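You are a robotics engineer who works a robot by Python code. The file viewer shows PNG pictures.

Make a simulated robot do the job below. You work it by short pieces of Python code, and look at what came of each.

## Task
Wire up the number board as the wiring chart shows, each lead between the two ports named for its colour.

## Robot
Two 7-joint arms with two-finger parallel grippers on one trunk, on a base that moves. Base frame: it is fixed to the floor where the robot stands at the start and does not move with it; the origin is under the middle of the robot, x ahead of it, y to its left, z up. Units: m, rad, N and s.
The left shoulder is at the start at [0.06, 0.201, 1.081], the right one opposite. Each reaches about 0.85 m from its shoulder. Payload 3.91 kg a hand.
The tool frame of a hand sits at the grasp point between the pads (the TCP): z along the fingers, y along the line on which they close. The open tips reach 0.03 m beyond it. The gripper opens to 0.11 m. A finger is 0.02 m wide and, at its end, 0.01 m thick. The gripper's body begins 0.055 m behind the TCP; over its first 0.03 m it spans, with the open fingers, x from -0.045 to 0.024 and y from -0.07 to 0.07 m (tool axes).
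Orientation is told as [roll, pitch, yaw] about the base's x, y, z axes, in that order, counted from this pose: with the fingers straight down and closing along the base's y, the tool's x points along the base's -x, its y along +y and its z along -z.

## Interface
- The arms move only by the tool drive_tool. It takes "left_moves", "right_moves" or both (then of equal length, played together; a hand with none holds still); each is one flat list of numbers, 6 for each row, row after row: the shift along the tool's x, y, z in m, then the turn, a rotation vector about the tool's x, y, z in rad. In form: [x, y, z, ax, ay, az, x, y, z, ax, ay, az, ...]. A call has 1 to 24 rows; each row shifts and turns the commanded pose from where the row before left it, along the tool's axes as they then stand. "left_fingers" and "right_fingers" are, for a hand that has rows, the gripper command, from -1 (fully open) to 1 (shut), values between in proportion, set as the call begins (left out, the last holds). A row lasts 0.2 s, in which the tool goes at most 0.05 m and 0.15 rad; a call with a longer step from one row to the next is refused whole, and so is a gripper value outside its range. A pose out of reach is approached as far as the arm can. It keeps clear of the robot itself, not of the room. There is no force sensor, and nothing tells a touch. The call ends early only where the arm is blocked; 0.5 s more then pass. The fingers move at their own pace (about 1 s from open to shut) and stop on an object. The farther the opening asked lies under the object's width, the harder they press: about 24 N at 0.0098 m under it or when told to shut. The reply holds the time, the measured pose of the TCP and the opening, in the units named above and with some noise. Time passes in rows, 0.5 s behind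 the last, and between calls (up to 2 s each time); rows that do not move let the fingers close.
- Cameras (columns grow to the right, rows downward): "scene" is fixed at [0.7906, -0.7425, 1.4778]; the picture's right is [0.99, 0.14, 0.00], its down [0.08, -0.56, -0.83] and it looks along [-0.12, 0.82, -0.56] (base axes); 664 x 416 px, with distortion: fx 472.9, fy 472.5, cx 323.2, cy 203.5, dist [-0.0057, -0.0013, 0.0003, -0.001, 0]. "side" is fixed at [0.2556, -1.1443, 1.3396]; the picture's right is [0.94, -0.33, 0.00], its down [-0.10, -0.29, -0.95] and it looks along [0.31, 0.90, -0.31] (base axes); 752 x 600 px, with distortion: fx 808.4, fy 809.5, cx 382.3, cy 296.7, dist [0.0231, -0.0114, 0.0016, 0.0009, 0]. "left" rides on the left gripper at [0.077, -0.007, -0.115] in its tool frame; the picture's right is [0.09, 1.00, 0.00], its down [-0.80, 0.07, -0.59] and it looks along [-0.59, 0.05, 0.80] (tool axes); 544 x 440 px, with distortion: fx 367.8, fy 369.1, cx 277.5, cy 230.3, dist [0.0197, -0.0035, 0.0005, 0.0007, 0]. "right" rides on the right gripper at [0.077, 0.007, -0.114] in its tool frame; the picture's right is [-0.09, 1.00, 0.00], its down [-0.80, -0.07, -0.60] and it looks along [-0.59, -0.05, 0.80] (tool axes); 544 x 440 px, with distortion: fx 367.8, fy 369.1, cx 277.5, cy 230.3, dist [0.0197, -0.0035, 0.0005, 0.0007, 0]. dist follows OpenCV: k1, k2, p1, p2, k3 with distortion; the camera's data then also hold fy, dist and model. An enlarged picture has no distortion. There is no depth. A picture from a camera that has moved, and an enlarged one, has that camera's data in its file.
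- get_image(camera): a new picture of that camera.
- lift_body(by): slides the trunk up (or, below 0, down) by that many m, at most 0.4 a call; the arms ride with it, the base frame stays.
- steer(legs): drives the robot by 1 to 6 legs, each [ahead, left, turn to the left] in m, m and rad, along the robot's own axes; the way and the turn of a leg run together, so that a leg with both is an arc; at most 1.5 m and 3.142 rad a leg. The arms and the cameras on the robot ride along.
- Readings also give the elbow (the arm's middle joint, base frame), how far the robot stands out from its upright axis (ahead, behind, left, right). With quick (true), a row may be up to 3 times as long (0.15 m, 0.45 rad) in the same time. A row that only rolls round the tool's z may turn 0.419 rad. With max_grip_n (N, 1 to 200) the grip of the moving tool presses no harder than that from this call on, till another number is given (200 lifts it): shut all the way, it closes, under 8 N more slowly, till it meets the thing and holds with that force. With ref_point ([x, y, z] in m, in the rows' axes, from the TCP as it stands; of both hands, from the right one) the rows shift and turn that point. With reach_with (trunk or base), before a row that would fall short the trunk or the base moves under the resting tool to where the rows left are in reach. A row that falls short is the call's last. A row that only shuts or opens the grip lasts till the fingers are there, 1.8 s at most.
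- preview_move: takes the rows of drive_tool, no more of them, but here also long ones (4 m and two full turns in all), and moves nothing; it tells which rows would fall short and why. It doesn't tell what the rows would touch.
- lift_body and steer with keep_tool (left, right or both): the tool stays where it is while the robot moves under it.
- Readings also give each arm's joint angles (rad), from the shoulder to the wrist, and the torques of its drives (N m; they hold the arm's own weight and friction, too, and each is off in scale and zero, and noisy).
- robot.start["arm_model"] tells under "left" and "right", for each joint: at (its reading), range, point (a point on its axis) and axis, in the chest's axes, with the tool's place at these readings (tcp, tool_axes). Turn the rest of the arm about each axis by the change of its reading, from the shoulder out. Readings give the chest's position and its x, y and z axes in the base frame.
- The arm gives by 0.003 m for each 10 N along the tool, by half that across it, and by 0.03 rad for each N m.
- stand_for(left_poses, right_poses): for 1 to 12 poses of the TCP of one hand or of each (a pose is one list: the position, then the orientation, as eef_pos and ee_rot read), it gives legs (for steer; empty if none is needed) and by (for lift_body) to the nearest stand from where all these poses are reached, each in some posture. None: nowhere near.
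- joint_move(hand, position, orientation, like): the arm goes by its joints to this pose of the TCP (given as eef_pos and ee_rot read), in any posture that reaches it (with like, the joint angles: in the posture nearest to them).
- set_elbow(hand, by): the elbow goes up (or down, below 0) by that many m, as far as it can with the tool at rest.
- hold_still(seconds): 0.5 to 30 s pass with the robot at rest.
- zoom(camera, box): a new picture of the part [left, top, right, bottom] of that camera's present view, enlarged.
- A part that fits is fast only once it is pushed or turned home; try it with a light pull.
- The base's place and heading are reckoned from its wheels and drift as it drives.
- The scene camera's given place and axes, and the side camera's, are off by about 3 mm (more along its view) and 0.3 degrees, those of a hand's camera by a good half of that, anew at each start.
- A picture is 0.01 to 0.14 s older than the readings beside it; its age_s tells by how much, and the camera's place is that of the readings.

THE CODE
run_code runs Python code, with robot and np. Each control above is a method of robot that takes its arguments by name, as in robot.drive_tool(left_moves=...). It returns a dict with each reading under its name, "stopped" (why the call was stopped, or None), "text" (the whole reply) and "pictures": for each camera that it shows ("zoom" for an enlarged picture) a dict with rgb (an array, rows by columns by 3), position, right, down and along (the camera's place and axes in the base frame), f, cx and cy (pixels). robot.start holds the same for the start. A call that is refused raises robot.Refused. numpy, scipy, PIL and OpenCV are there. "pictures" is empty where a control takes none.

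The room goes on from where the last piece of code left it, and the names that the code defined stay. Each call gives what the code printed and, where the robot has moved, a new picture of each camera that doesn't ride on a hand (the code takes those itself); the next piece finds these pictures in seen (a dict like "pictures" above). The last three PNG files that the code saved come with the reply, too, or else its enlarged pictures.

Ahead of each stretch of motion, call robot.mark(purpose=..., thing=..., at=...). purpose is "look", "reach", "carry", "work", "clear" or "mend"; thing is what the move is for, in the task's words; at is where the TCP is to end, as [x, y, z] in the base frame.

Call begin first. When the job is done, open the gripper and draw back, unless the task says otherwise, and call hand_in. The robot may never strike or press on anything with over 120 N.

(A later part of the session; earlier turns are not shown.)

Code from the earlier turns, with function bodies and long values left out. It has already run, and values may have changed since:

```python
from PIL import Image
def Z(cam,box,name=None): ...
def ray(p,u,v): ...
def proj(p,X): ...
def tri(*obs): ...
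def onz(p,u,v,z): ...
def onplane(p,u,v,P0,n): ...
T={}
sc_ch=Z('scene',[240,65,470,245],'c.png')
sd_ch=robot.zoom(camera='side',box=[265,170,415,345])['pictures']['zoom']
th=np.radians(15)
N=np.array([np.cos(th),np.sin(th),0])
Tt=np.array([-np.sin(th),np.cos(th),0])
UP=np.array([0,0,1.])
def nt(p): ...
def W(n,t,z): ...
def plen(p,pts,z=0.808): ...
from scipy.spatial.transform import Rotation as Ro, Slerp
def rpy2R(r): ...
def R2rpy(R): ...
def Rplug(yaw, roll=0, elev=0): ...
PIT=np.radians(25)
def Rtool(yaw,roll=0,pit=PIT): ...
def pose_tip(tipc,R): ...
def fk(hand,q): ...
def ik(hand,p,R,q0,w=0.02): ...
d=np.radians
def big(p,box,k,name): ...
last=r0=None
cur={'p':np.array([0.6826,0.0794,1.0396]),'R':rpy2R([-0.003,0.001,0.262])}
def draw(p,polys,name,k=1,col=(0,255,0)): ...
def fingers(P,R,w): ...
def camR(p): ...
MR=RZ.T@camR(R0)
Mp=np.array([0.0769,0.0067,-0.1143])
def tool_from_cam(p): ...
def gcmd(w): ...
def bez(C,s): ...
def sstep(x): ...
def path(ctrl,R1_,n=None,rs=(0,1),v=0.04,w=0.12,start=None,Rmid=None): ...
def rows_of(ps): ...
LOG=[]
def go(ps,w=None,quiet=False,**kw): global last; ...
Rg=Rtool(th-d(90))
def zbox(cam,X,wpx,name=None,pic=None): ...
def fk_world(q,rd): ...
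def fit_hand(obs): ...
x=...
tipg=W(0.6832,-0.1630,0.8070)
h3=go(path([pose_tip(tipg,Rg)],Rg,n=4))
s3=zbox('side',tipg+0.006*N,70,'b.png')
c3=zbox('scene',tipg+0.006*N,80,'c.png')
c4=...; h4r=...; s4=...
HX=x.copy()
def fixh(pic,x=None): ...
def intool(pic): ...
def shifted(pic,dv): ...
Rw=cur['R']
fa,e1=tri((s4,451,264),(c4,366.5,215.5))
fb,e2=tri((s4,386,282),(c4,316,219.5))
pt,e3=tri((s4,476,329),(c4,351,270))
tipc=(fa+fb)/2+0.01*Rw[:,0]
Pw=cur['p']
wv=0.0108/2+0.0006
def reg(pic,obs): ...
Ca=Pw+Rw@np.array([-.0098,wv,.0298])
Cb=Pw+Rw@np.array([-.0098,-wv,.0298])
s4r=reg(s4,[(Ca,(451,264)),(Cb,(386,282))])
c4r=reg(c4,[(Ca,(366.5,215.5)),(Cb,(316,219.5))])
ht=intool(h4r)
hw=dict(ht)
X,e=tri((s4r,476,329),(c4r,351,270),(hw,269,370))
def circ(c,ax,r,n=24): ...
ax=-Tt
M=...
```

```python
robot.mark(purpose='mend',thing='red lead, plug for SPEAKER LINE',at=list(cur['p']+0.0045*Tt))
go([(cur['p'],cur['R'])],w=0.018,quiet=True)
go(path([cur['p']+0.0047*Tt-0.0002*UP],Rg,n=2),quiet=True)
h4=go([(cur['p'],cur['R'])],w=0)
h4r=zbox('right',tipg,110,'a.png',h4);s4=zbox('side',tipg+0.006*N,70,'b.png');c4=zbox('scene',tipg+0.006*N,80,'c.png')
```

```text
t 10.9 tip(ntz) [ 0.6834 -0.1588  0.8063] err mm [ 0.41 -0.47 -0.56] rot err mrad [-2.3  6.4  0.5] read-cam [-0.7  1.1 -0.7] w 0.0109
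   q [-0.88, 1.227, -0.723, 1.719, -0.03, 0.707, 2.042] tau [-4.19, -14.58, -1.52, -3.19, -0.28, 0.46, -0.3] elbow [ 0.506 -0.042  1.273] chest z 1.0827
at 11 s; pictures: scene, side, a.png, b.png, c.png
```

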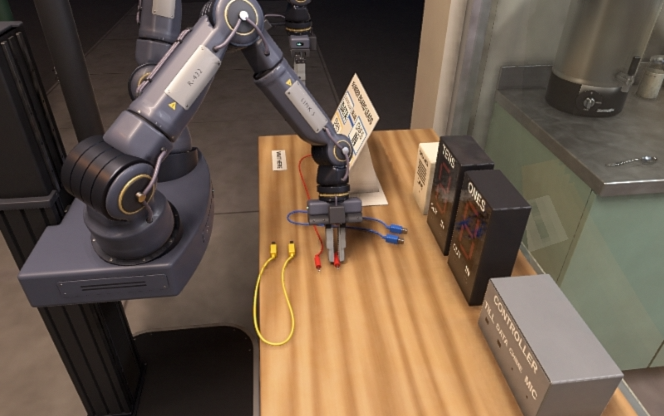

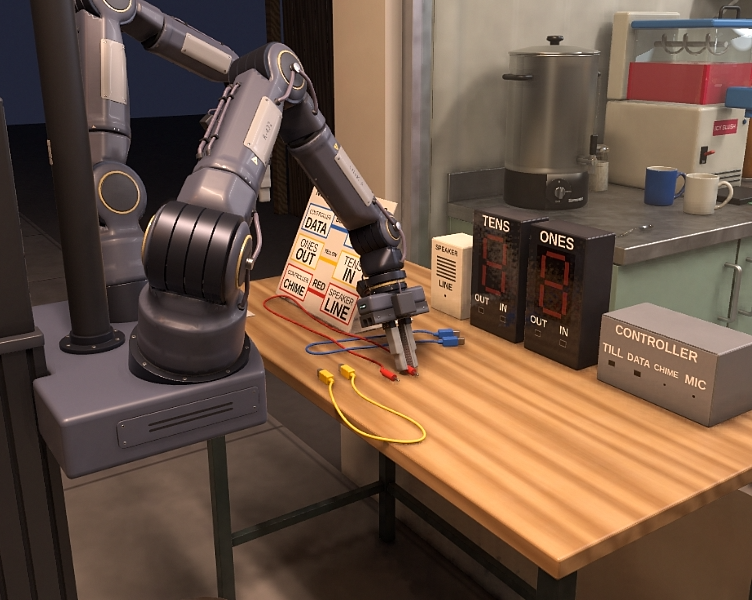

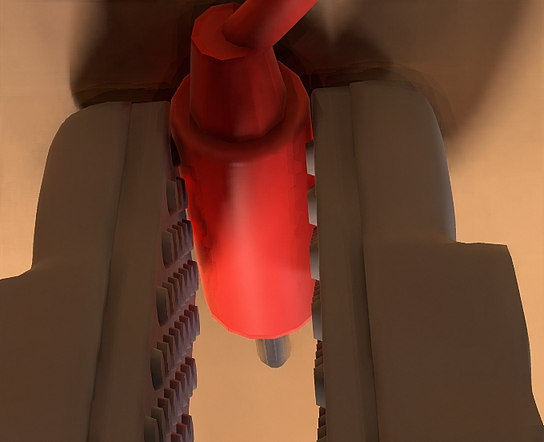

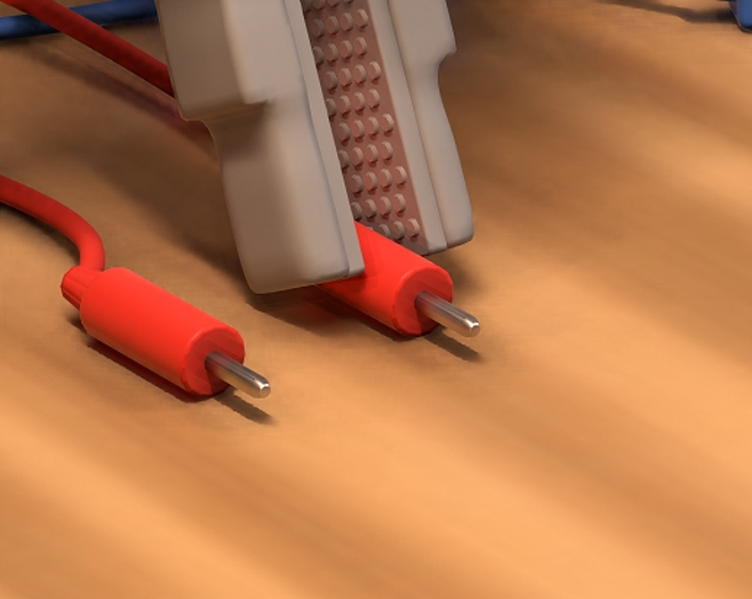

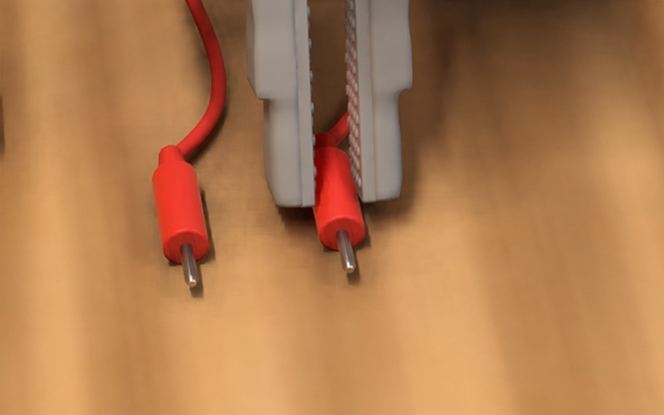

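```python
OFF=np.array([-0.0058,0.002,-0.003])  # fixed-camera frame -> robot frame (n,t,z)
g,e=tri((sd_ch,555,487),(sc_ch,386,292));print('gusset',nt(g),e)
def boxpts(x,y,z,k=4): return np.array([[a,b,c] for a in np.linspace(*x,k) for b in np.linspace(*y,k) for c in np.linspace(*z,k)])
def cylpts(r,z,k=5): return np.array([[r*np.cos(a),r*np.sin(a),c] for a in np.linspace(0,2*np.pi,16,endpoint=False) for c in np.linspace(*z,k)])
def handpts(w):
    return {'finger':np.vstack([boxpts((-.01,.01),(s*w/2,s*(w/2+.01)),(0.01,.03),3) for s in(1,-1)]+[boxpts((-.01,.01),(s*w/2,s*(w/2+.016)),(-.055,.01),3) for s in(1,-1)]),
     'body':np.vstack([boxpts((-.024,.024),(-.065,.065),(-.1,-.055)),boxpts((-.045,-.024),(-.025,.025),(-.1,-.055))]),
     'wrist':np.vstack([cylpts(.04,(-.135,-.1)),cylpts(.05,(-.25,-.135))]),
     'cam':boxpts((.062,.11),(-.015,.029),(-.147,-.1))}
def sdbox(p,lo,hi):
    q=np.maximum(np.array(lo)-p,p-np.array(hi));return np.linalg.norm(np.maximum(q,0),axis=1)+np.minimum(q.max(1),0)
def obst(Pw):
    p=np.c_[Pw@N,Pw@Tt,Pw[:,2]]-OFF
    u=np.array([0.1103,0,0.2348]);u/=np.linalg.norm(u);nn=np.array([u[2],0,-u[0]]);q=p-np.array([.7012,0,.8078])
    return {'chart':sdbox(np.c_[q@u,q[:,1],q@nn],(0,.043,0),(.26,.351,.005)).min(),
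     'gusset':np.maximum(sdbox(p,(.70,nt(g)[1],.8),(nt(g)[0],.3,.97)),-(q@nn)).min(),
     'spk':sdbox(p,(.923,-.013,.8),(1.0,.083,.953)).min(),'tens':sdbox(p,(.922,-.169,.8),(1.01,-.042,1.035)).min(),
     'ones':sdbox(p,(.922,-.319,.8),(1.01,-.191,1.035)).min(),'ctl':sdbox(p,(.921,-.568,.8),(1.04,-.361,.92)).min(),
     'chest':sdbox(p,(0.1,-.35,.7),(.44,.3,.97)).min(),'table':(p[:,2]-.805).min()}
def clear(ps,w=0.012,lim=0.04,arm=True):
    H=handpts(w);best={};q=np.array(last['right_joint angles']);A=np.array(last['chest axes']).T;B=np.array(last['chest position'])
    for i,(P,R) in enumerate(ps):
        parts={k:P+v@R.T for k,v in H.items()}
        if arm:
            q,e=ik('right',A.T@(P-B),A.T@R,q);pts=fk('right',q)[2]
            parts['forearm']=B+np.array([pts[3]+(pts[5]-pts[3])*s for s in np.linspace(0,1,10)])@A.T
        for k,v in parts.items():
            for o,dd in obst(v).items():
                if k=='forearm': dd-=0.055
                if dd<best.get((k,o),(9,0))[0]: best[(k,o)]=(round(float(dd),4),i)
    print({k:v for k,v in best.items() if v[0]<lim},'q end',q.round(2))
def plugpt(a,h=0.0,y=0.0,pit=PIT):
    # point a ahead of and h above the fingertip centre, in the tool frame
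    return np.array([-a*np.cos(pit)-h*np.sin(pit),y,0.03+a*np.sin(pit)-h*np.cos(pit)])
PT=plugpt(0.0283,0.0)
def tcp_for(X,R,pt=None): return X-R@(PT if pt is None else pt)
LINE=W(*(nt(T['LINE'][0])+OFF));LINE[2]=0.8418
for roll in (30,38,45):
    RL=Rtool(th,d(roll));print(roll)
    clear([(tcp_for(LINE+s*N,RL),RL) for s in(-.03,-.015,0,.014)])
RL=Rtool(th,d(38));pre=tcp_for(LINE-0.022*N,RL)
ps=path([cur['p']+0.09*UP,W(.77,-.12,.92),pre-0.03*N-0.05*Tt+0.02*UP,pre],RL,rs=(0.06,0.8))
print(len(ps));clear(ps);print(robot.preview_move(right_moves=rows_of(ps))['text'])
print([nt(p+R@PT).round(3) for p,R in ps])
```

```text
gusset [0.838  0.0996 0.8081] [0.0014, 0.0014]
30
{('finger', 'spk'): (0.0049, 3), ('finger', 'table'): (0.0281, 0), ('body', 'chart'): (0.0068, 0), ('body', 'spk'): (0.0091, 3), ('body', 'tens'): (0.0113, 3), ('wrist', 'chart'): (0.0351, 0), ('wrist', 'spk'): (0.0386, 3), ('wrist', 'tens'): (0.0333, 3), ('cam', 'chart'): (0.0179, 3)} q end [-0.09  1.21  0.31  1.24 -0.68  0.3   0.78]
38
{('finger', 'spk'): (0.0049, 3), ('finger', 'tens'): (0.0386, 3), ('finger', 'table'): (0.0266, 0), ('body', 'chart'): (0.0208, 0), ('body', 'spk'): (0.0091, 3), ('body', 'tens'): (0.0081, 3), ('wrist', 'tens'): (0.0316, 3), ('cam', 'chart'): (0.0284, 3)} q end [-0.58  1.31 -0.67  1.26 -1.52 -0.65  2.37]
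45
{('finger', 'spk'): (0.0049, 3), ('finger', 'tens'): (0.0364, 3), ('finger', 'table'): (0.0255, 3), ('body', 'chart'): (0.0317, 0), ('body', 'spk'): (0.0092, 3), ('body', 'tens'): (0.0081, 3), ('wrist', 'tens'): (0.0316, 3), ('cam', 'chart'): (0.0373, 3)} q end [-0.5   1.3  -0.59  1.28 -1.42 -0.7   2.25]
19
{('finger', 'table'): (0.0223, 0), ('body', 'chart'): (0.0256, 18), ('cam', 'chart'): (0.0381, 18)} q end [ 0.02  1.17  0.39  1.43 -0.82  0.13  0.91]
every row is in reach
[array([ 0.686, -0.186,  0.828]), array([ 0.695, -0.183,  0.842]), array([ 0.706, -0.179,  0.853]), array([ 0.719, -0.172,  0.86 ]), array([ 0.732, -0.165,  0.866]), array([ 0.747, -0.156,  0.869]), array([ 0.761, -0.146,  0.871]), array([ 0.774, -0.135,  0.872]), array([ 0.787, -0.123,  0.872]), array([ 0.799, -0.11 ,  0.872]), array([ 0.81 , -0.097,  0.872]), array([ 0.821, -0.083,  0.871]), array([ 0.831, -0.069,  0.869]), array([ 0.84 , -0.054,  0.868]), array([ 0.849, -0.039,  0.866]), array([ 0.858, -0.023,  0.863]), array([ 0.87 , -0.003,  0.858]), array([0.884, 0.019, 0.849]), array([0.896, 0.038, 0.842])]
at 11 s; pictures: scene, side
```

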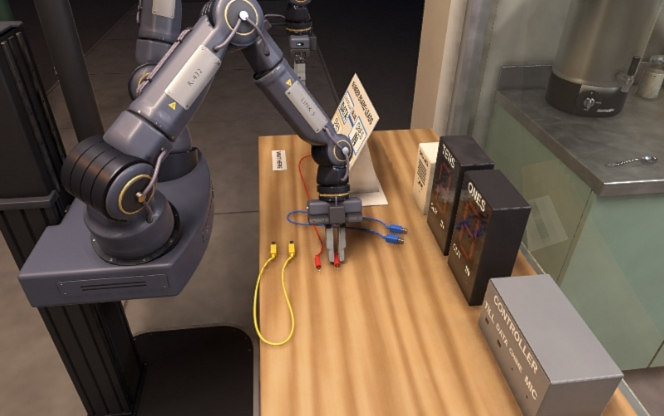

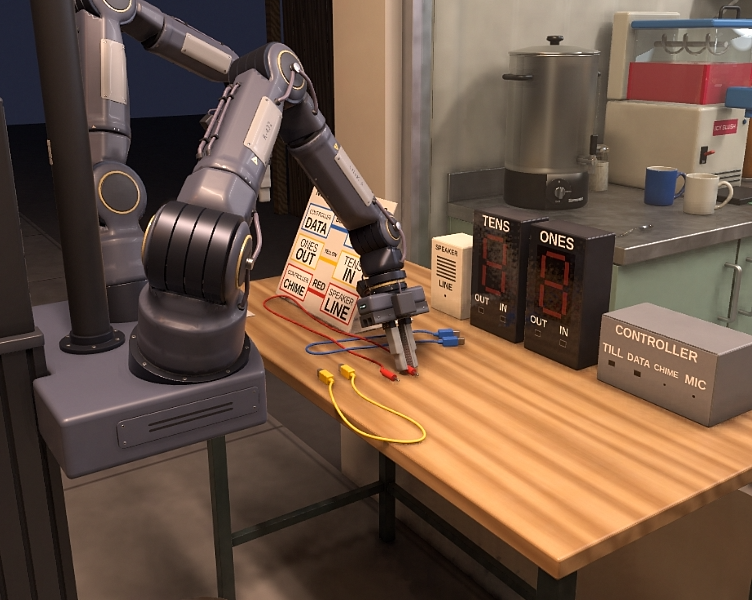

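```python
def path(ctrl,R1_,n=None,rs=(0,1),v=0.04,w=0.13,start=None,Rmid=None,e0=0.6,e1=0.25):
    p0,R0_=start if start is not None else (cur['p'],cur['R'])
    C=[p0]+list(ctrl);S=np.linspace(0,1,201)
    P=np.array([bez(C,s) for s in S]);L=np.r_[0,np.cumsum(np.linalg.norm(np.diff(P,axis=0),axis=1))]
    fr=L/L[-1] if L[-1]>1e-6 else S
    sl=Slerp([0,1],Ro.from_matrix([R0_,R1_])) if Rmid is None else Slerp([0,Rmid[0],1],Ro.from_matrix([R0_,Rmid[1],R1_]))
    x=np.clip((fr-rs[0])/(rs[1]-rs[0]),0,1);g=0.7*x+0.3*sstep(x)
    RR=sl(np.clip(g,0,1));A=np.r_[0,np.cumsum((RR[:-1].inv()*RR[1:]).magnitude())]
    cost=np.r_[0,np.cumsum(np.maximum(np.maximum(np.diff(L)/v,np.diff(A)/w),1e-9))]
    U=np.linspace(0,1,201);sp=np.minimum(1,np.minimum(e0+(1-e0)*U/0.15,e1+(1-e1)*(1-U)/0.25));cu=np.r_[0,np.cumsum((sp[1:]+sp[:-1])/2)];m=cu[-1]/200;cu/=cu[-1]
    if n is None: n=max(2,int(np.ceil(cost[-1]/m)))
    out=[]
    for i in range(1,n+1):
        s=np.interp(np.interp(i/n,U,cu)*cost[-1],cost,S)
        out.append((bez(C,s),sl(float(np.clip(np.interp(s,S,g),0,1))).as_matrix()))
    return out
RL=Rtool(th,d(40));pre=tcp_for(LINE-0.020*N,RL)
ps=path([cur['p']+0.09*UP,W(.77,-.12,.92),pre-0.02*N-0.05*Tt+0.02*UP,pre],RL,rs=(0.06,0.85))
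print(len(ps));clear(ps)
robot.mark(purpose='carry',thing='red lead, plug to SPEAKER LINE',at=list(pre))
h5=go(ps)
h5z=zbox('right',LINE-0.01*N,92,'a.png',h5);s5=zbox('side',T['LINE'][0]-0.015*N,90,'b.png');c5=zbox('scene',T['LINE'][0]-0.015*N,90,'c.png')
```

```text
17
{('finger', 'spk'): (0.0389, 16), ('finger', 'table'): (0.0234, 0), ('body', 'chart'): (0.0304, 16), ('cam', 'chart'): (0.0399, 16)} q end [ 0.07  1.19  0.44  1.43 -0.81  0.13  0.87]
t 14.9 tip(ntz) [0.8686 0.0354 0.8392] err mm [-0.59 -2.17 -2.52] rot err mrad [-0.3  3.5 -1.2] read-cam [-0.1  0.2 -1.4] w 0.0109
   q [0.063, 1.192, 0.422, 1.428, -0.761, 0.117, 0.827] tau [-6.26, -16.88, 6.12, -4.0, 0.12, -0.63, -0.21] elbow [ 0.618 -0.295  1.188] chest z 1.0832
at 15 s; pictures: scene, side, a.png, b.png, c.png
```

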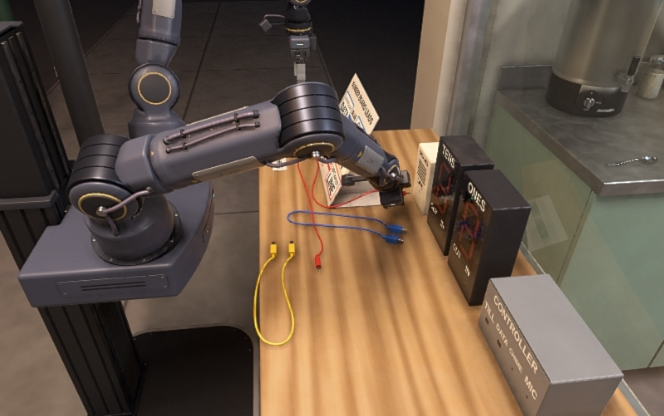

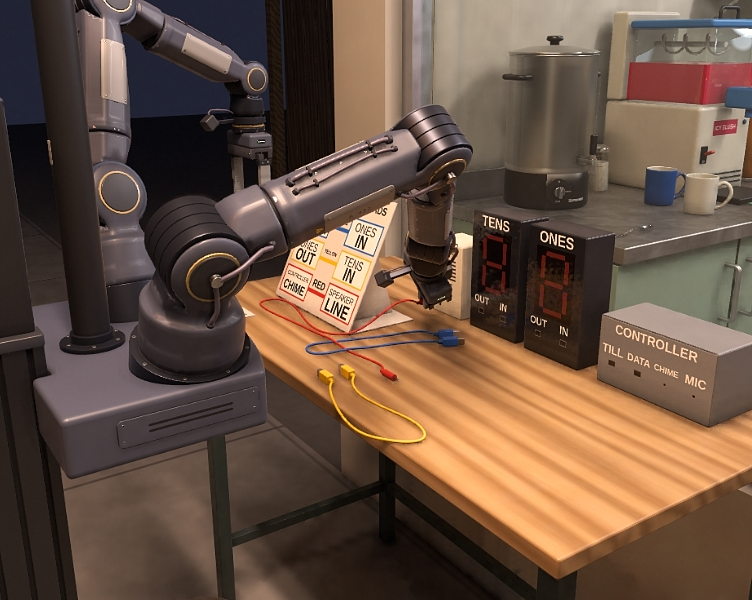

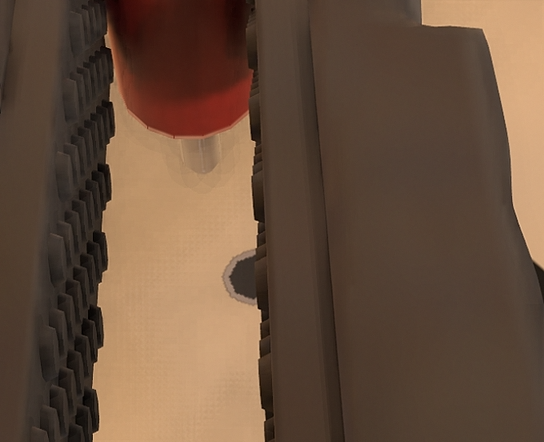

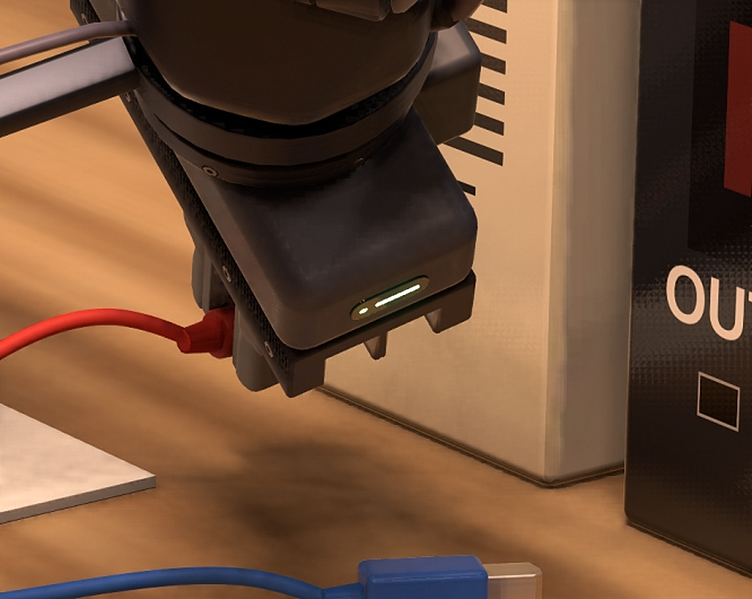

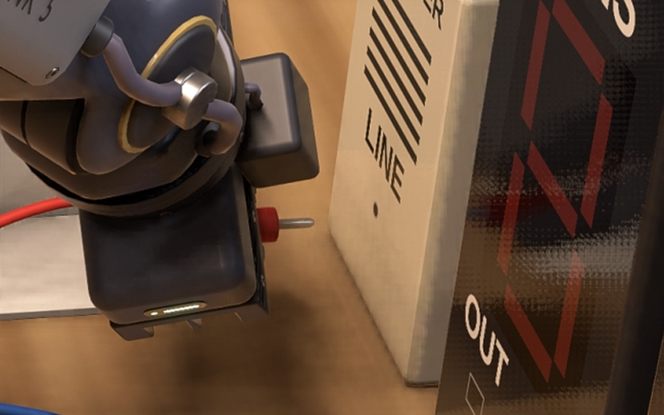

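```python
def towld(pic,P,R):
    ht=intool(pic);hw=dict(ht);hw['position']=P+R@ht['position']
    for k in('right','down','along'): hw[k]=R@ht[k]
    return hw
def closest(pic,uv,X):
    o,dd=ray(pic,*uv);return o+dd*((X-o)@dd)
def relvec(hpic,tip_uv,port_uv,fixed,port_fixed,R=None,wh=3.):
    # returns port - tip in the world
    R=cur['R'] if R is None else R
    hw=towld(hpic,cur['p'],R);tip=closest(hw,tip_uv,cur['p']+R@PT)
    A=[];b=[]
    o,dd=ray(hw,*port_uv);M=np.eye(3)-np.outer(dd,dd);A.append(wh*M);b.append(wh*M@(o-tip))
    for pic,tu,pu in fixed:
        Pp=closest(pic,pu,port_fixed);o,dd=ray(pic,*tu);M=np.eye(3)-np.outer(dd,dd);A.append(M);b.append(M@(Pp-o))
    A=np.vstack(A);b=np.concatenate(b);v=np.linalg.lstsq(A,b,rcond=None)[0]
    print('port-tip mm (n,t,z)',(nt(v)*1e3).round(2),'resid mm',(np.linalg.norm((A@v-b).reshape(-1,3),axis=1)*1e3).round(2),'tip in tool vs PT',((R.T@(tip-cur['p'])-PT)*1e3).round(2))
    return v
v=relvec(h5z,(201,163),(252,278),[(c5,(314,222.5),(376,210.5))],T['LINE'][0])
hw=towld(h5z,cur['p'],cur['R']);X=closest(hw,(201,163),cur['p']+cur['R']@PT)
def jack(X,ax): return [[X],circ(X-.014*ax,ax,.006),circ(X-.042*ax,ax,.006),circ(X-.014*ax,ax,.00175),circ(X-.0012*ax,ax,.00175),circ(X,ax,.001)]
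draw(hw,jack(X,N)+[circ(X+v,N,.0029),[X,X+.02*N]],'a.png',2)
Pp=closest(c5,(376,210.5),T['LINE'][0])
cz=zbox('scene',T['LINE'][0]-0.02*N,45)
draw(cz,jack(Pp-v,N)+[circ(Pp,N,.0029),[Pp-v,Pp-v+.02*N]],'b.png',1)
Image.fromarray(cz['rgb']).save('c.png')
```

```text
port-tip mm (n,t,z) [22.05  2.61  1.75] resid mm [0.08 0.23] tip in tool vs PT [ 0.19 -0.41  0.1 ]
at 15 s; pictures: a.png, b.png, c.png
```

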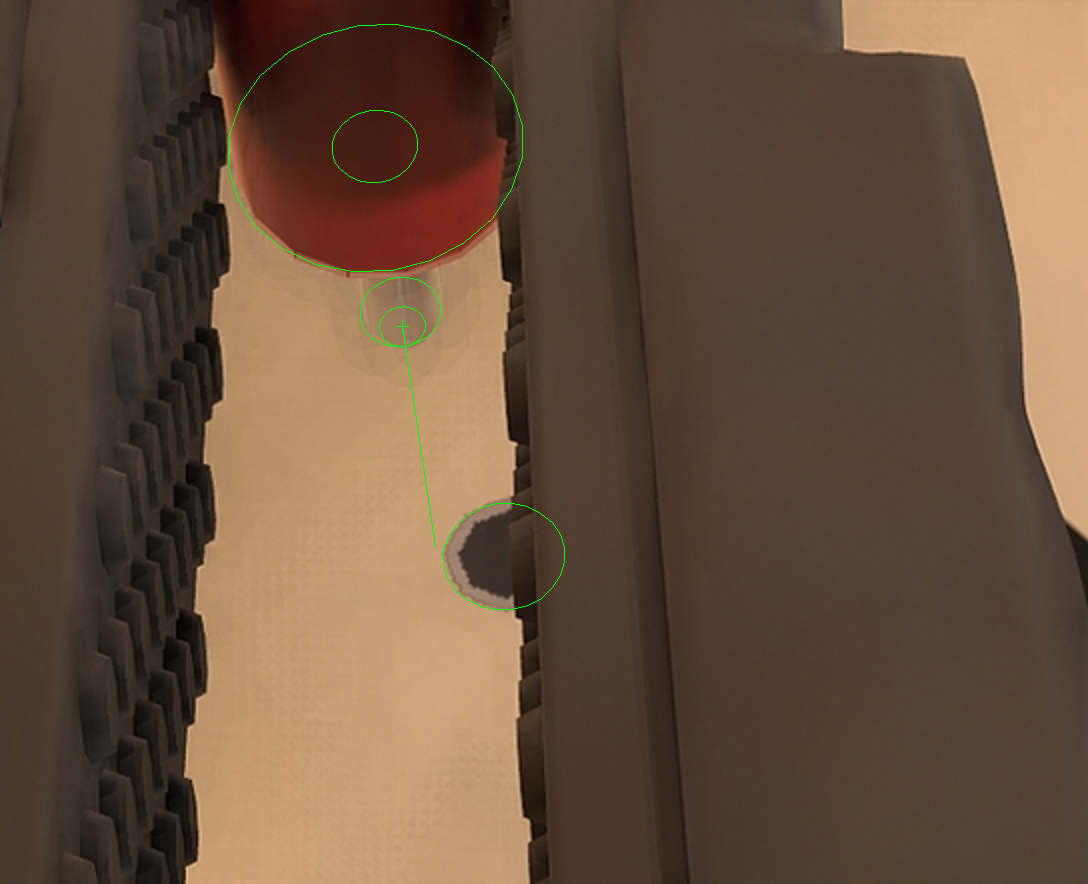

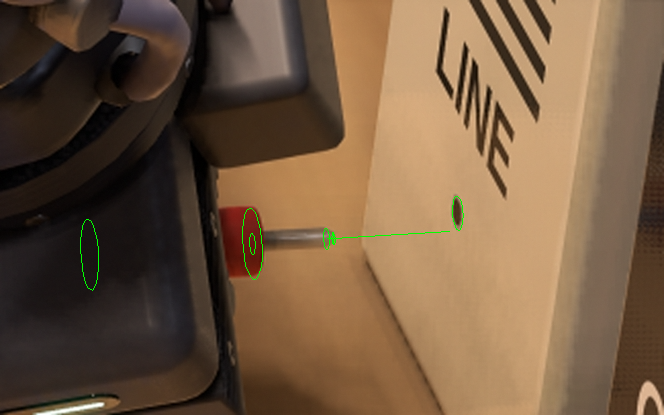

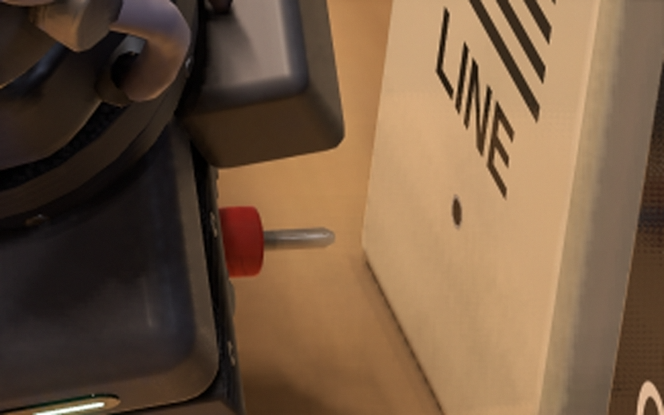

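```python
tgt=cur['p']+v-0.0025*N
h6=go(path([cur['p']+v-0.012*N,tgt],RL,n=4))
h6z=zbox('right',cur['p']+cur['R']@PT,60,'a.png',h5 and towld(h6,cur['p'],cur['R']));c6=zbox('scene',T['LINE'][0]-0.01*N,45,'b.png')
```

```text
t 16.7 tip(ntz) [0.8893 0.0403 0.8411] err mm [ 0.57  0.03 -2.43] rot err mrad [-0.4  4.  -1. ] read-cam [ 0.  -2.1  1.6] w 0.0109
   q [0.094, 1.244, 0.504, 1.33, -0.813, 0.206, 0.817] tau [-6.39, -18.37, 6.34, -3.29, 0.12, -0.67, -0.25] elbow [ 0.621 -0.299  1.173] chest z 1.0834
at 17 s; pictures: scene, side, a.png, b.png
```

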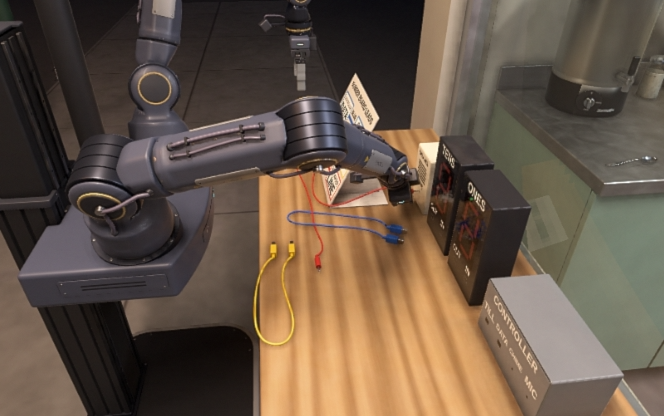

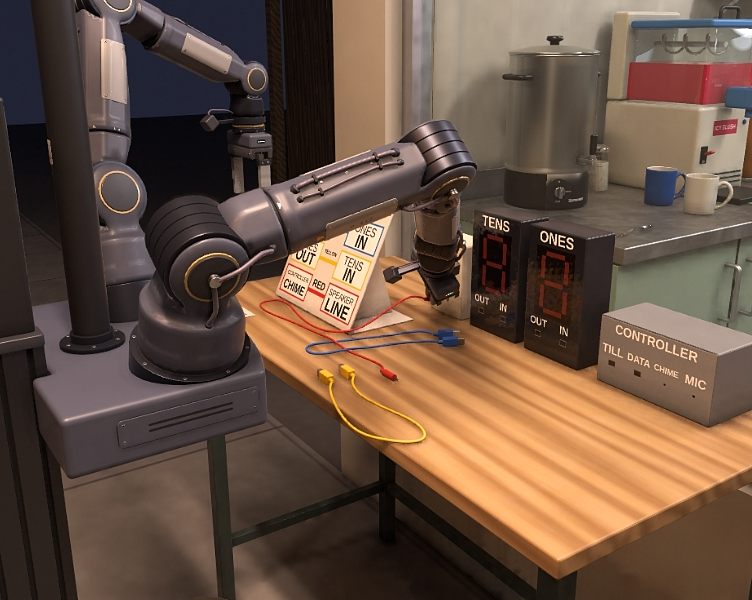

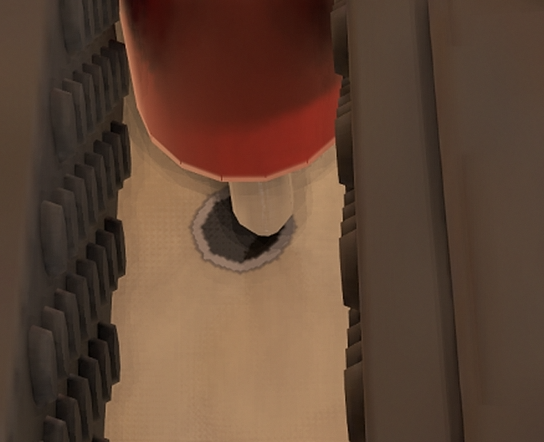

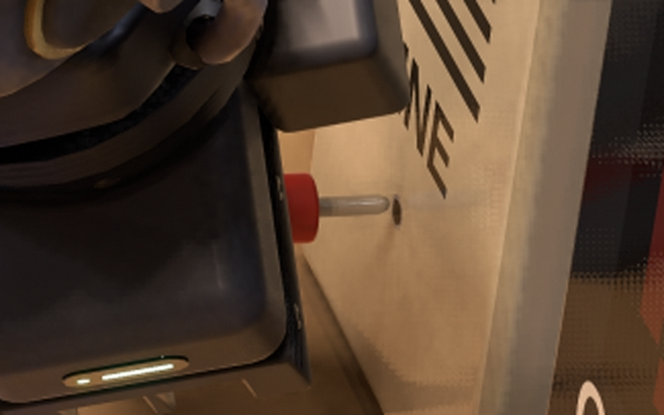

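```python
v=relvec(h6z,(264,221),(245,229),[(c6,(389,204.5),(397,211))],T['LINE'][0])
lat=v-N*(v@N)
h7=go(path([cur['p']+lat],RL,n=2))
h7z=zbox('right',cur['p']+cur['R']@PT,60,'a.png',towld(h7,cur['p'],cur['R']));c7=zbox('scene',T['LINE'][0]-0.01*N,45,'b.png')
```

```text
port-tip mm (n,t,z) [ 1.3  -0.67 -1.03] resid mm [0.02 0.05] tip in tool vs PT [ 0.04 -0.36  0.01]
t 17.3 tip(ntz) [0.8877 0.037  0.8412] err mm [-1.08 -2.52 -1.23] rot err mrad [-0.9  3.2 -2.2] read-cam [1.4 0.7 0.9] w 0.0109
   q [0.096, 1.244, 0.504, 1.332, -0.813, 0.204, 0.817] tau [-5.55, -17.79, 6.59, -3.38, -0.03, -0.69, -0.35] elbow [ 0.621 -0.299  1.173] chest z 1.0834
at 17 s; pictures: scene, side, a.png, b.png
```

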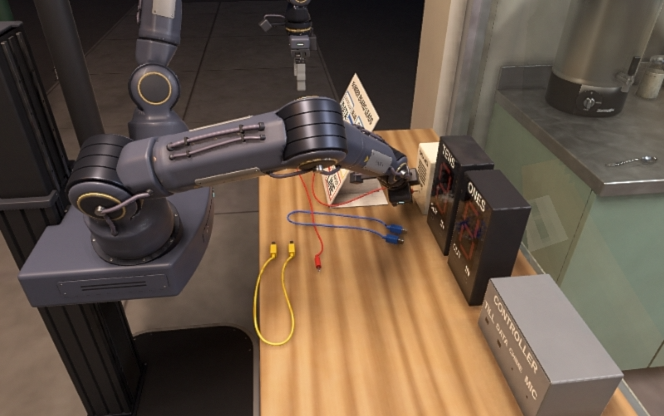

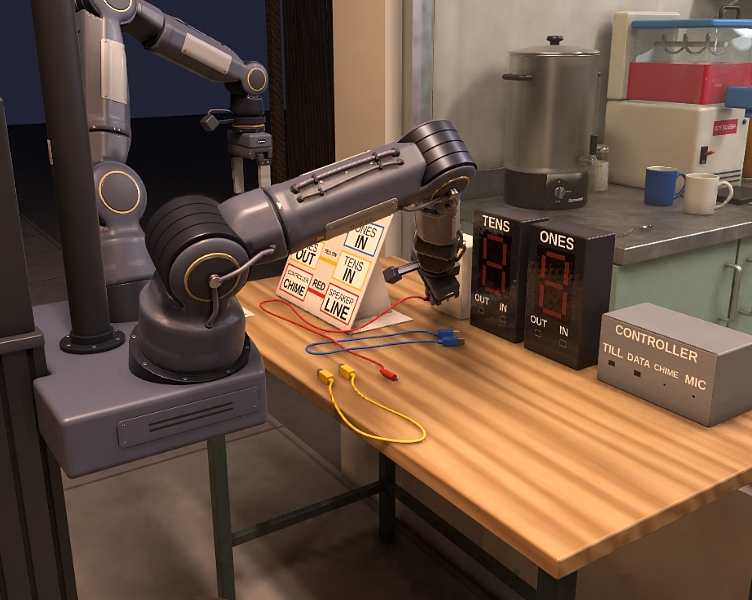

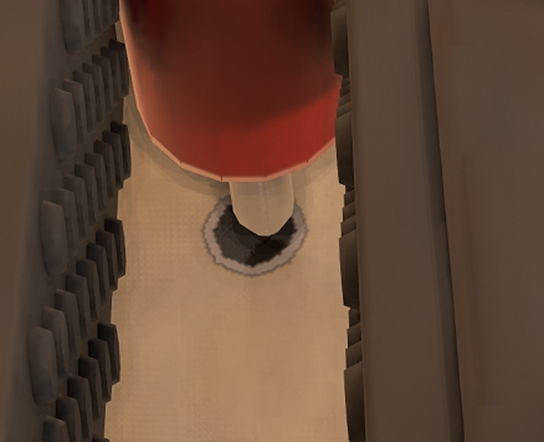

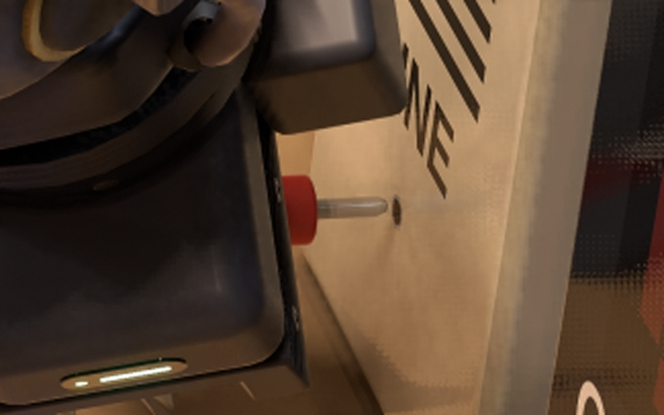

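```python
v=relvec(h7z,(264,221),(255,233),[(c7,(387.5,206.5),(397,211))],T['LINE'][0])
lat=v-N*(v@N)
face=cur['p']+v   # TCP with the pin tip at the face
robot.mark(purpose='work',thing='red lead, plug into SPEAKER LINE',at=list(face+0.015*N))
h8=go(path([cur['p']+lat+0.001*N,face+0.008*N],RL,n=4))
h8z=zbox('right',cur['p']+cur['R']@PT,60,'a.png',towld(h8,cur['p'],cur['R']));c8=zbox('scene',T['LINE'][0]-0.01*N,45,'b.png')
```

```text
port-tip mm (n,t,z) [ 1.67 -0.32 -0.63] resid mm [0.05 0.16] tip in tool vs PT [ 0.04 -0.36  0.01]
t 18.5 tip(ntz) [0.8946 0.0378 0.8403] err mm [-3.68 -1.45 -1.43] rot err mrad [-2.5  6.4  3.6] read-cam [ 2.  -0.3 -0.1] w 0.0109
   q [0.112, 1.271, 0.541, 1.288, -0.81, 0.244, 0.78] tau [-5.13, -19.28, 7.0, -5.59, -0.06, -1.09, -0.3] elbow [ 0.623 -0.302  1.163] chest z 1.0834
at 18 s; pictures: scene, side, a.png, b.png
```

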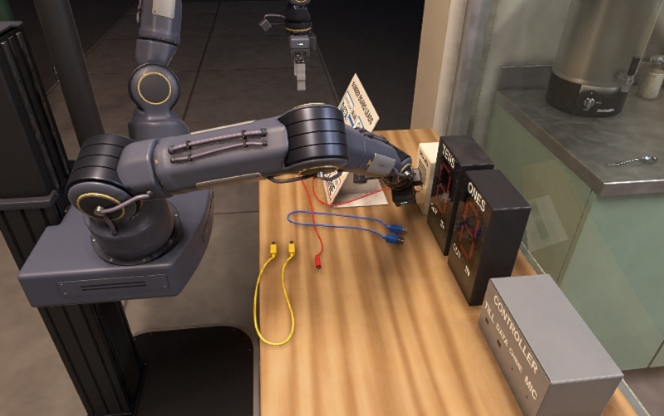

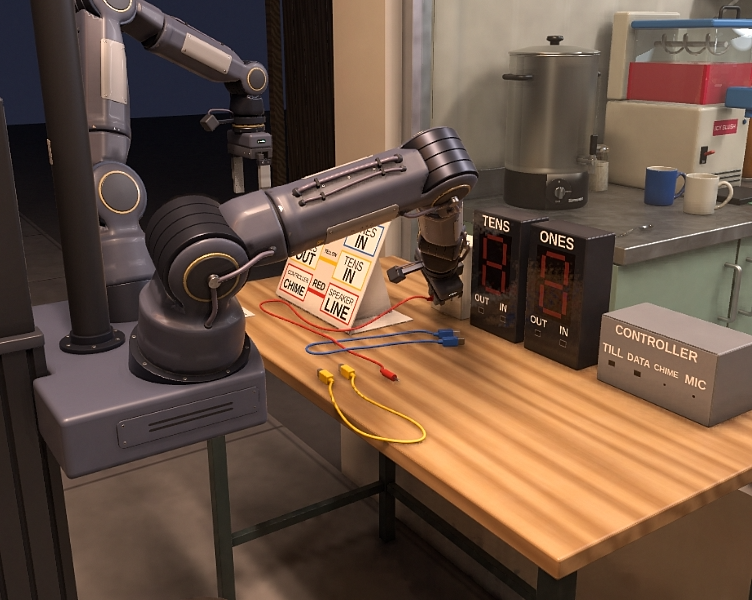

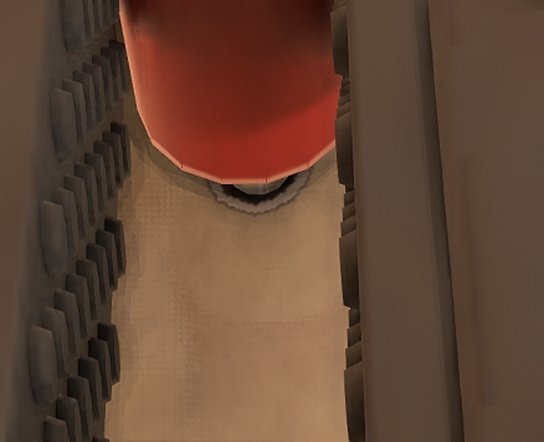

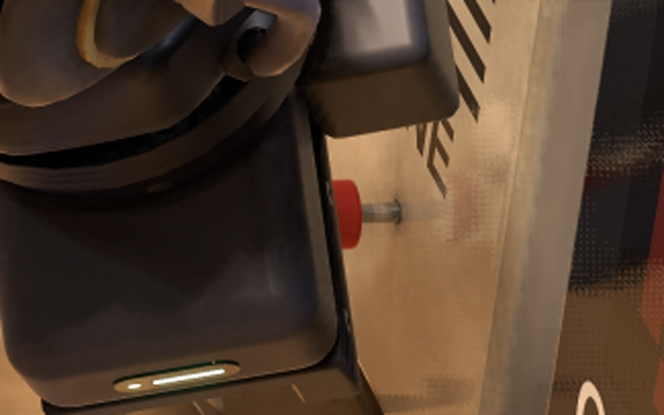

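```python
def force(i0,i1=-1):
    q=np.array(LOG[i1]['q']);P,R,pts,axs=fk('right',q);X=P+R@PT
    J=np.array([np.cross(a,X-p) for a,p in zip(axs,pts)]);dt=np.array(LOG[i1]['tau'])-np.array(LOG[i0]['tau'])
    wt=np.array([1,.6,1,1.5,4,4,4.]);Fv=np.linalg.lstsq(J*wt[:,None],dt*wt,rcond=None)[0]
    return nt(np.array(last['chest axes']).T@Fv).round(1)
i0=len(LOG)-2
print(force(i0))
h9=go(path([cur['p']+0.0095*N],RL,n=4));print('F',force(i0))
h9z=zbox('right',cur['p']+cur['R']@PT,60,'a.png',towld(h9,cur['p'],cur['R']));c9=zbox('scene',T['LINE'][0]-0.01*N,45,'b.png')
```

```text
[ 3.  -0.7  0.8]
t 19.6 tip(ntz) [0.9025 0.038  0.8422] err mm [-5.17 -1.25  0.45] rot err mrad [-0.5 10.7  2.8] read-cam [ 0.5  0.4 -1.1] w 0.0109
   q [0.12, 1.293, 0.571, 1.248, -0.803, 0.281, 0.747] tau [-5.45, -19.71, 6.39, -7.68, -0.22, -1.99, -0.23] elbow [ 0.625 -0.302  1.156] chest z 1.0828
F [10.4  2.5 -2.2]
at 20 s; pictures: scene, side, a.png, b.png
```

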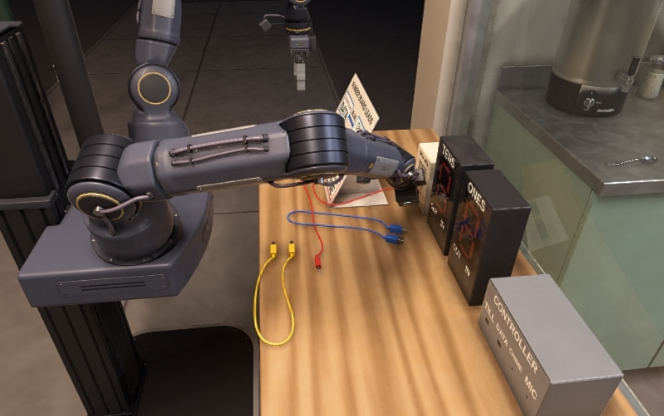

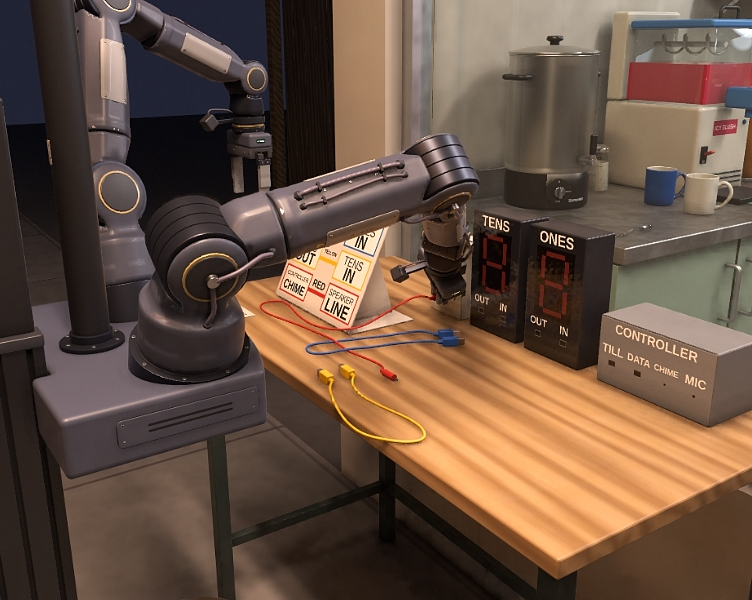

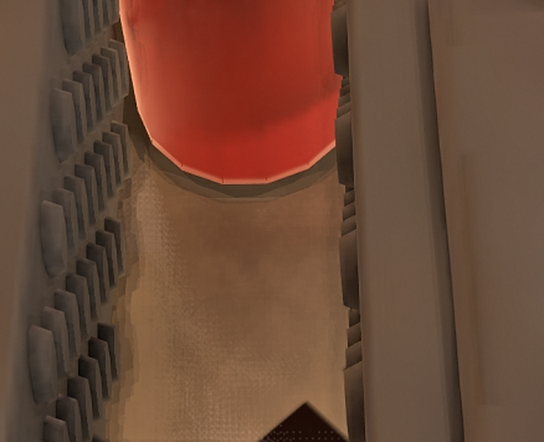

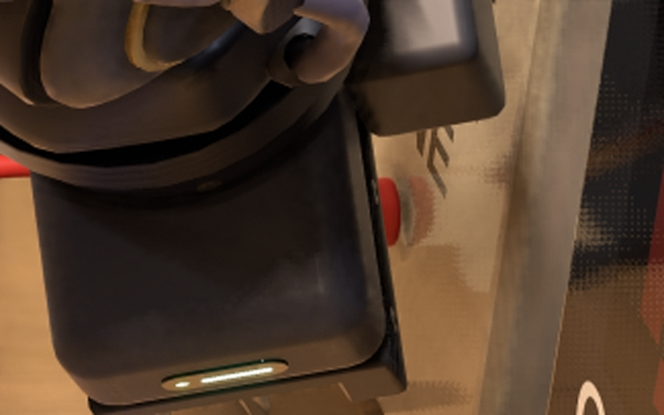

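```python
h10=go(path([cur['p']+0.003*N],RL,n=2));print('F',force(i0))
h10z=zbox('right',cur['p']+cur['R']@PT,60,'a.png',towld(h10,cur['p'],cur['R']));c10=zbox('scene',T['LINE'][0]-0.01*N,45,'b.png')
draw(c10,jack(Pp+0.014*N,N)[1:2],'c.png')
```

```text
t 20.2 tip(ntz) [0.9046 0.0378 0.8406] err mm [-5.91 -1.46 -1.12] rot err mrad [-2.1 14.1  6.9] read-cam [-0.6  0.5 -0.1] w 0.0109
   q [0.124, 1.299, 0.579, 1.237, -0.801, 0.293, 0.737] tau [-4.3, -20.42, 6.93, -8.94, -0.25, -2.32, -0.32] elbow [ 0.624 -0.3    1.15 ] chest z 1.0829
F [11.7  1.2 -1. ]
at 20 s; pictures: scene, side, a.png, b.png, c.png
```

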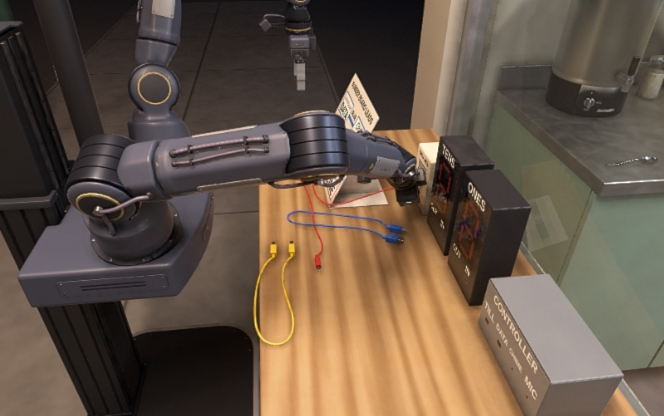

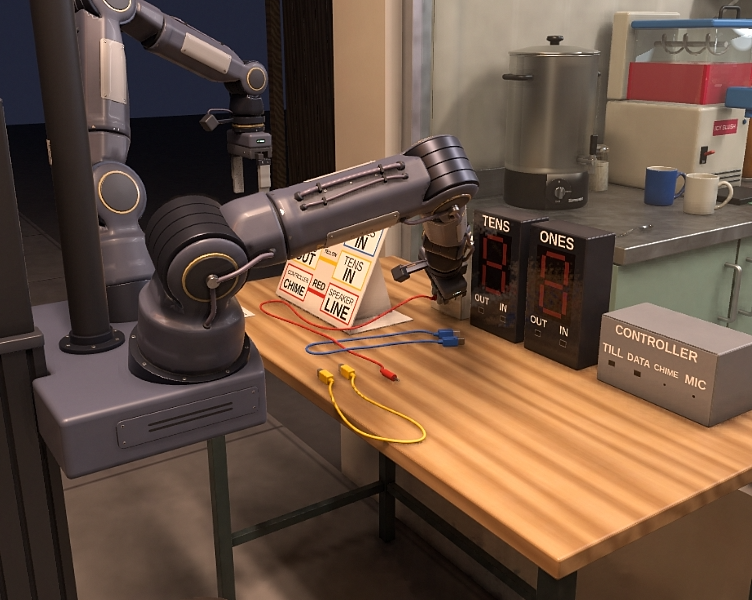

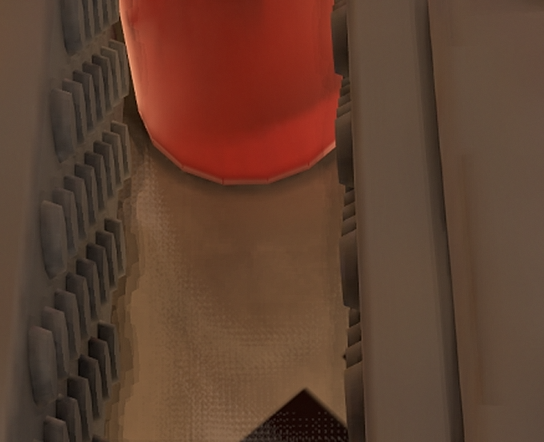

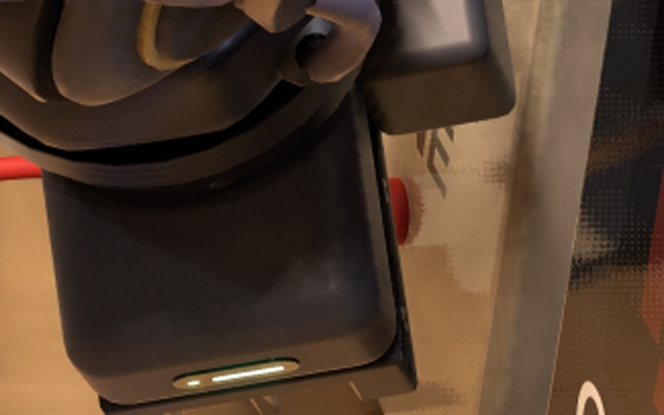

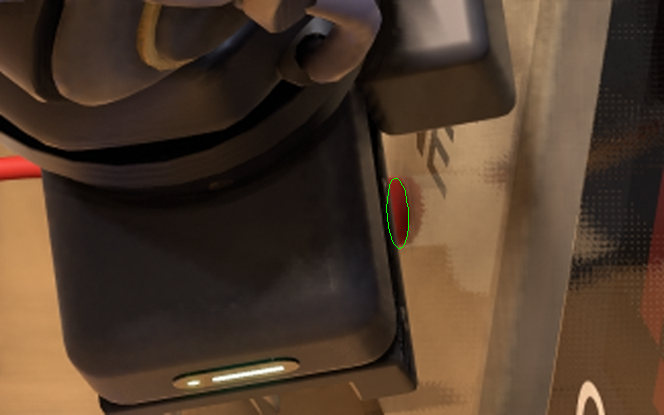

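```python
print(nt(cur['p']-face))
h11=go(path([face+0.0118*N],RL,n=3));print('F',force(i0))
h11z=zbox('right',cur['p']+cur['R']@PT,60,'a.png',towld(h11,cur['p'],cur['R']));c11=zbox('scene',T['LINE'][0]-0.01*N,45,'b.png')
draw(c11,jack(Pp+0.014*N,N)[1:2],'c.png')
```

```text
[ 0.0205 -0.      0.    ]
t 21.0 tip(ntz) [0.9037 0.0381 0.8402] err mm [ 1.39 -1.07 -1.67] rot err mrad [-1.1  0.4 -4.2] read-cam [ 1.2  0.3 -0.1] w 0.0109
   q [0.112, 1.285, 0.548, 1.26, -0.805, 0.253, 0.764] tau [-6.71, -18.49, 6.68, -1.87, 0.14, -0.18, -0.24] elbow [ 0.621 -0.299  1.163] chest z 1.0828
F [-5.5 -1.6  2.7]
at 21 s; pictures: scene, side, a.png, b.png, c.png
```

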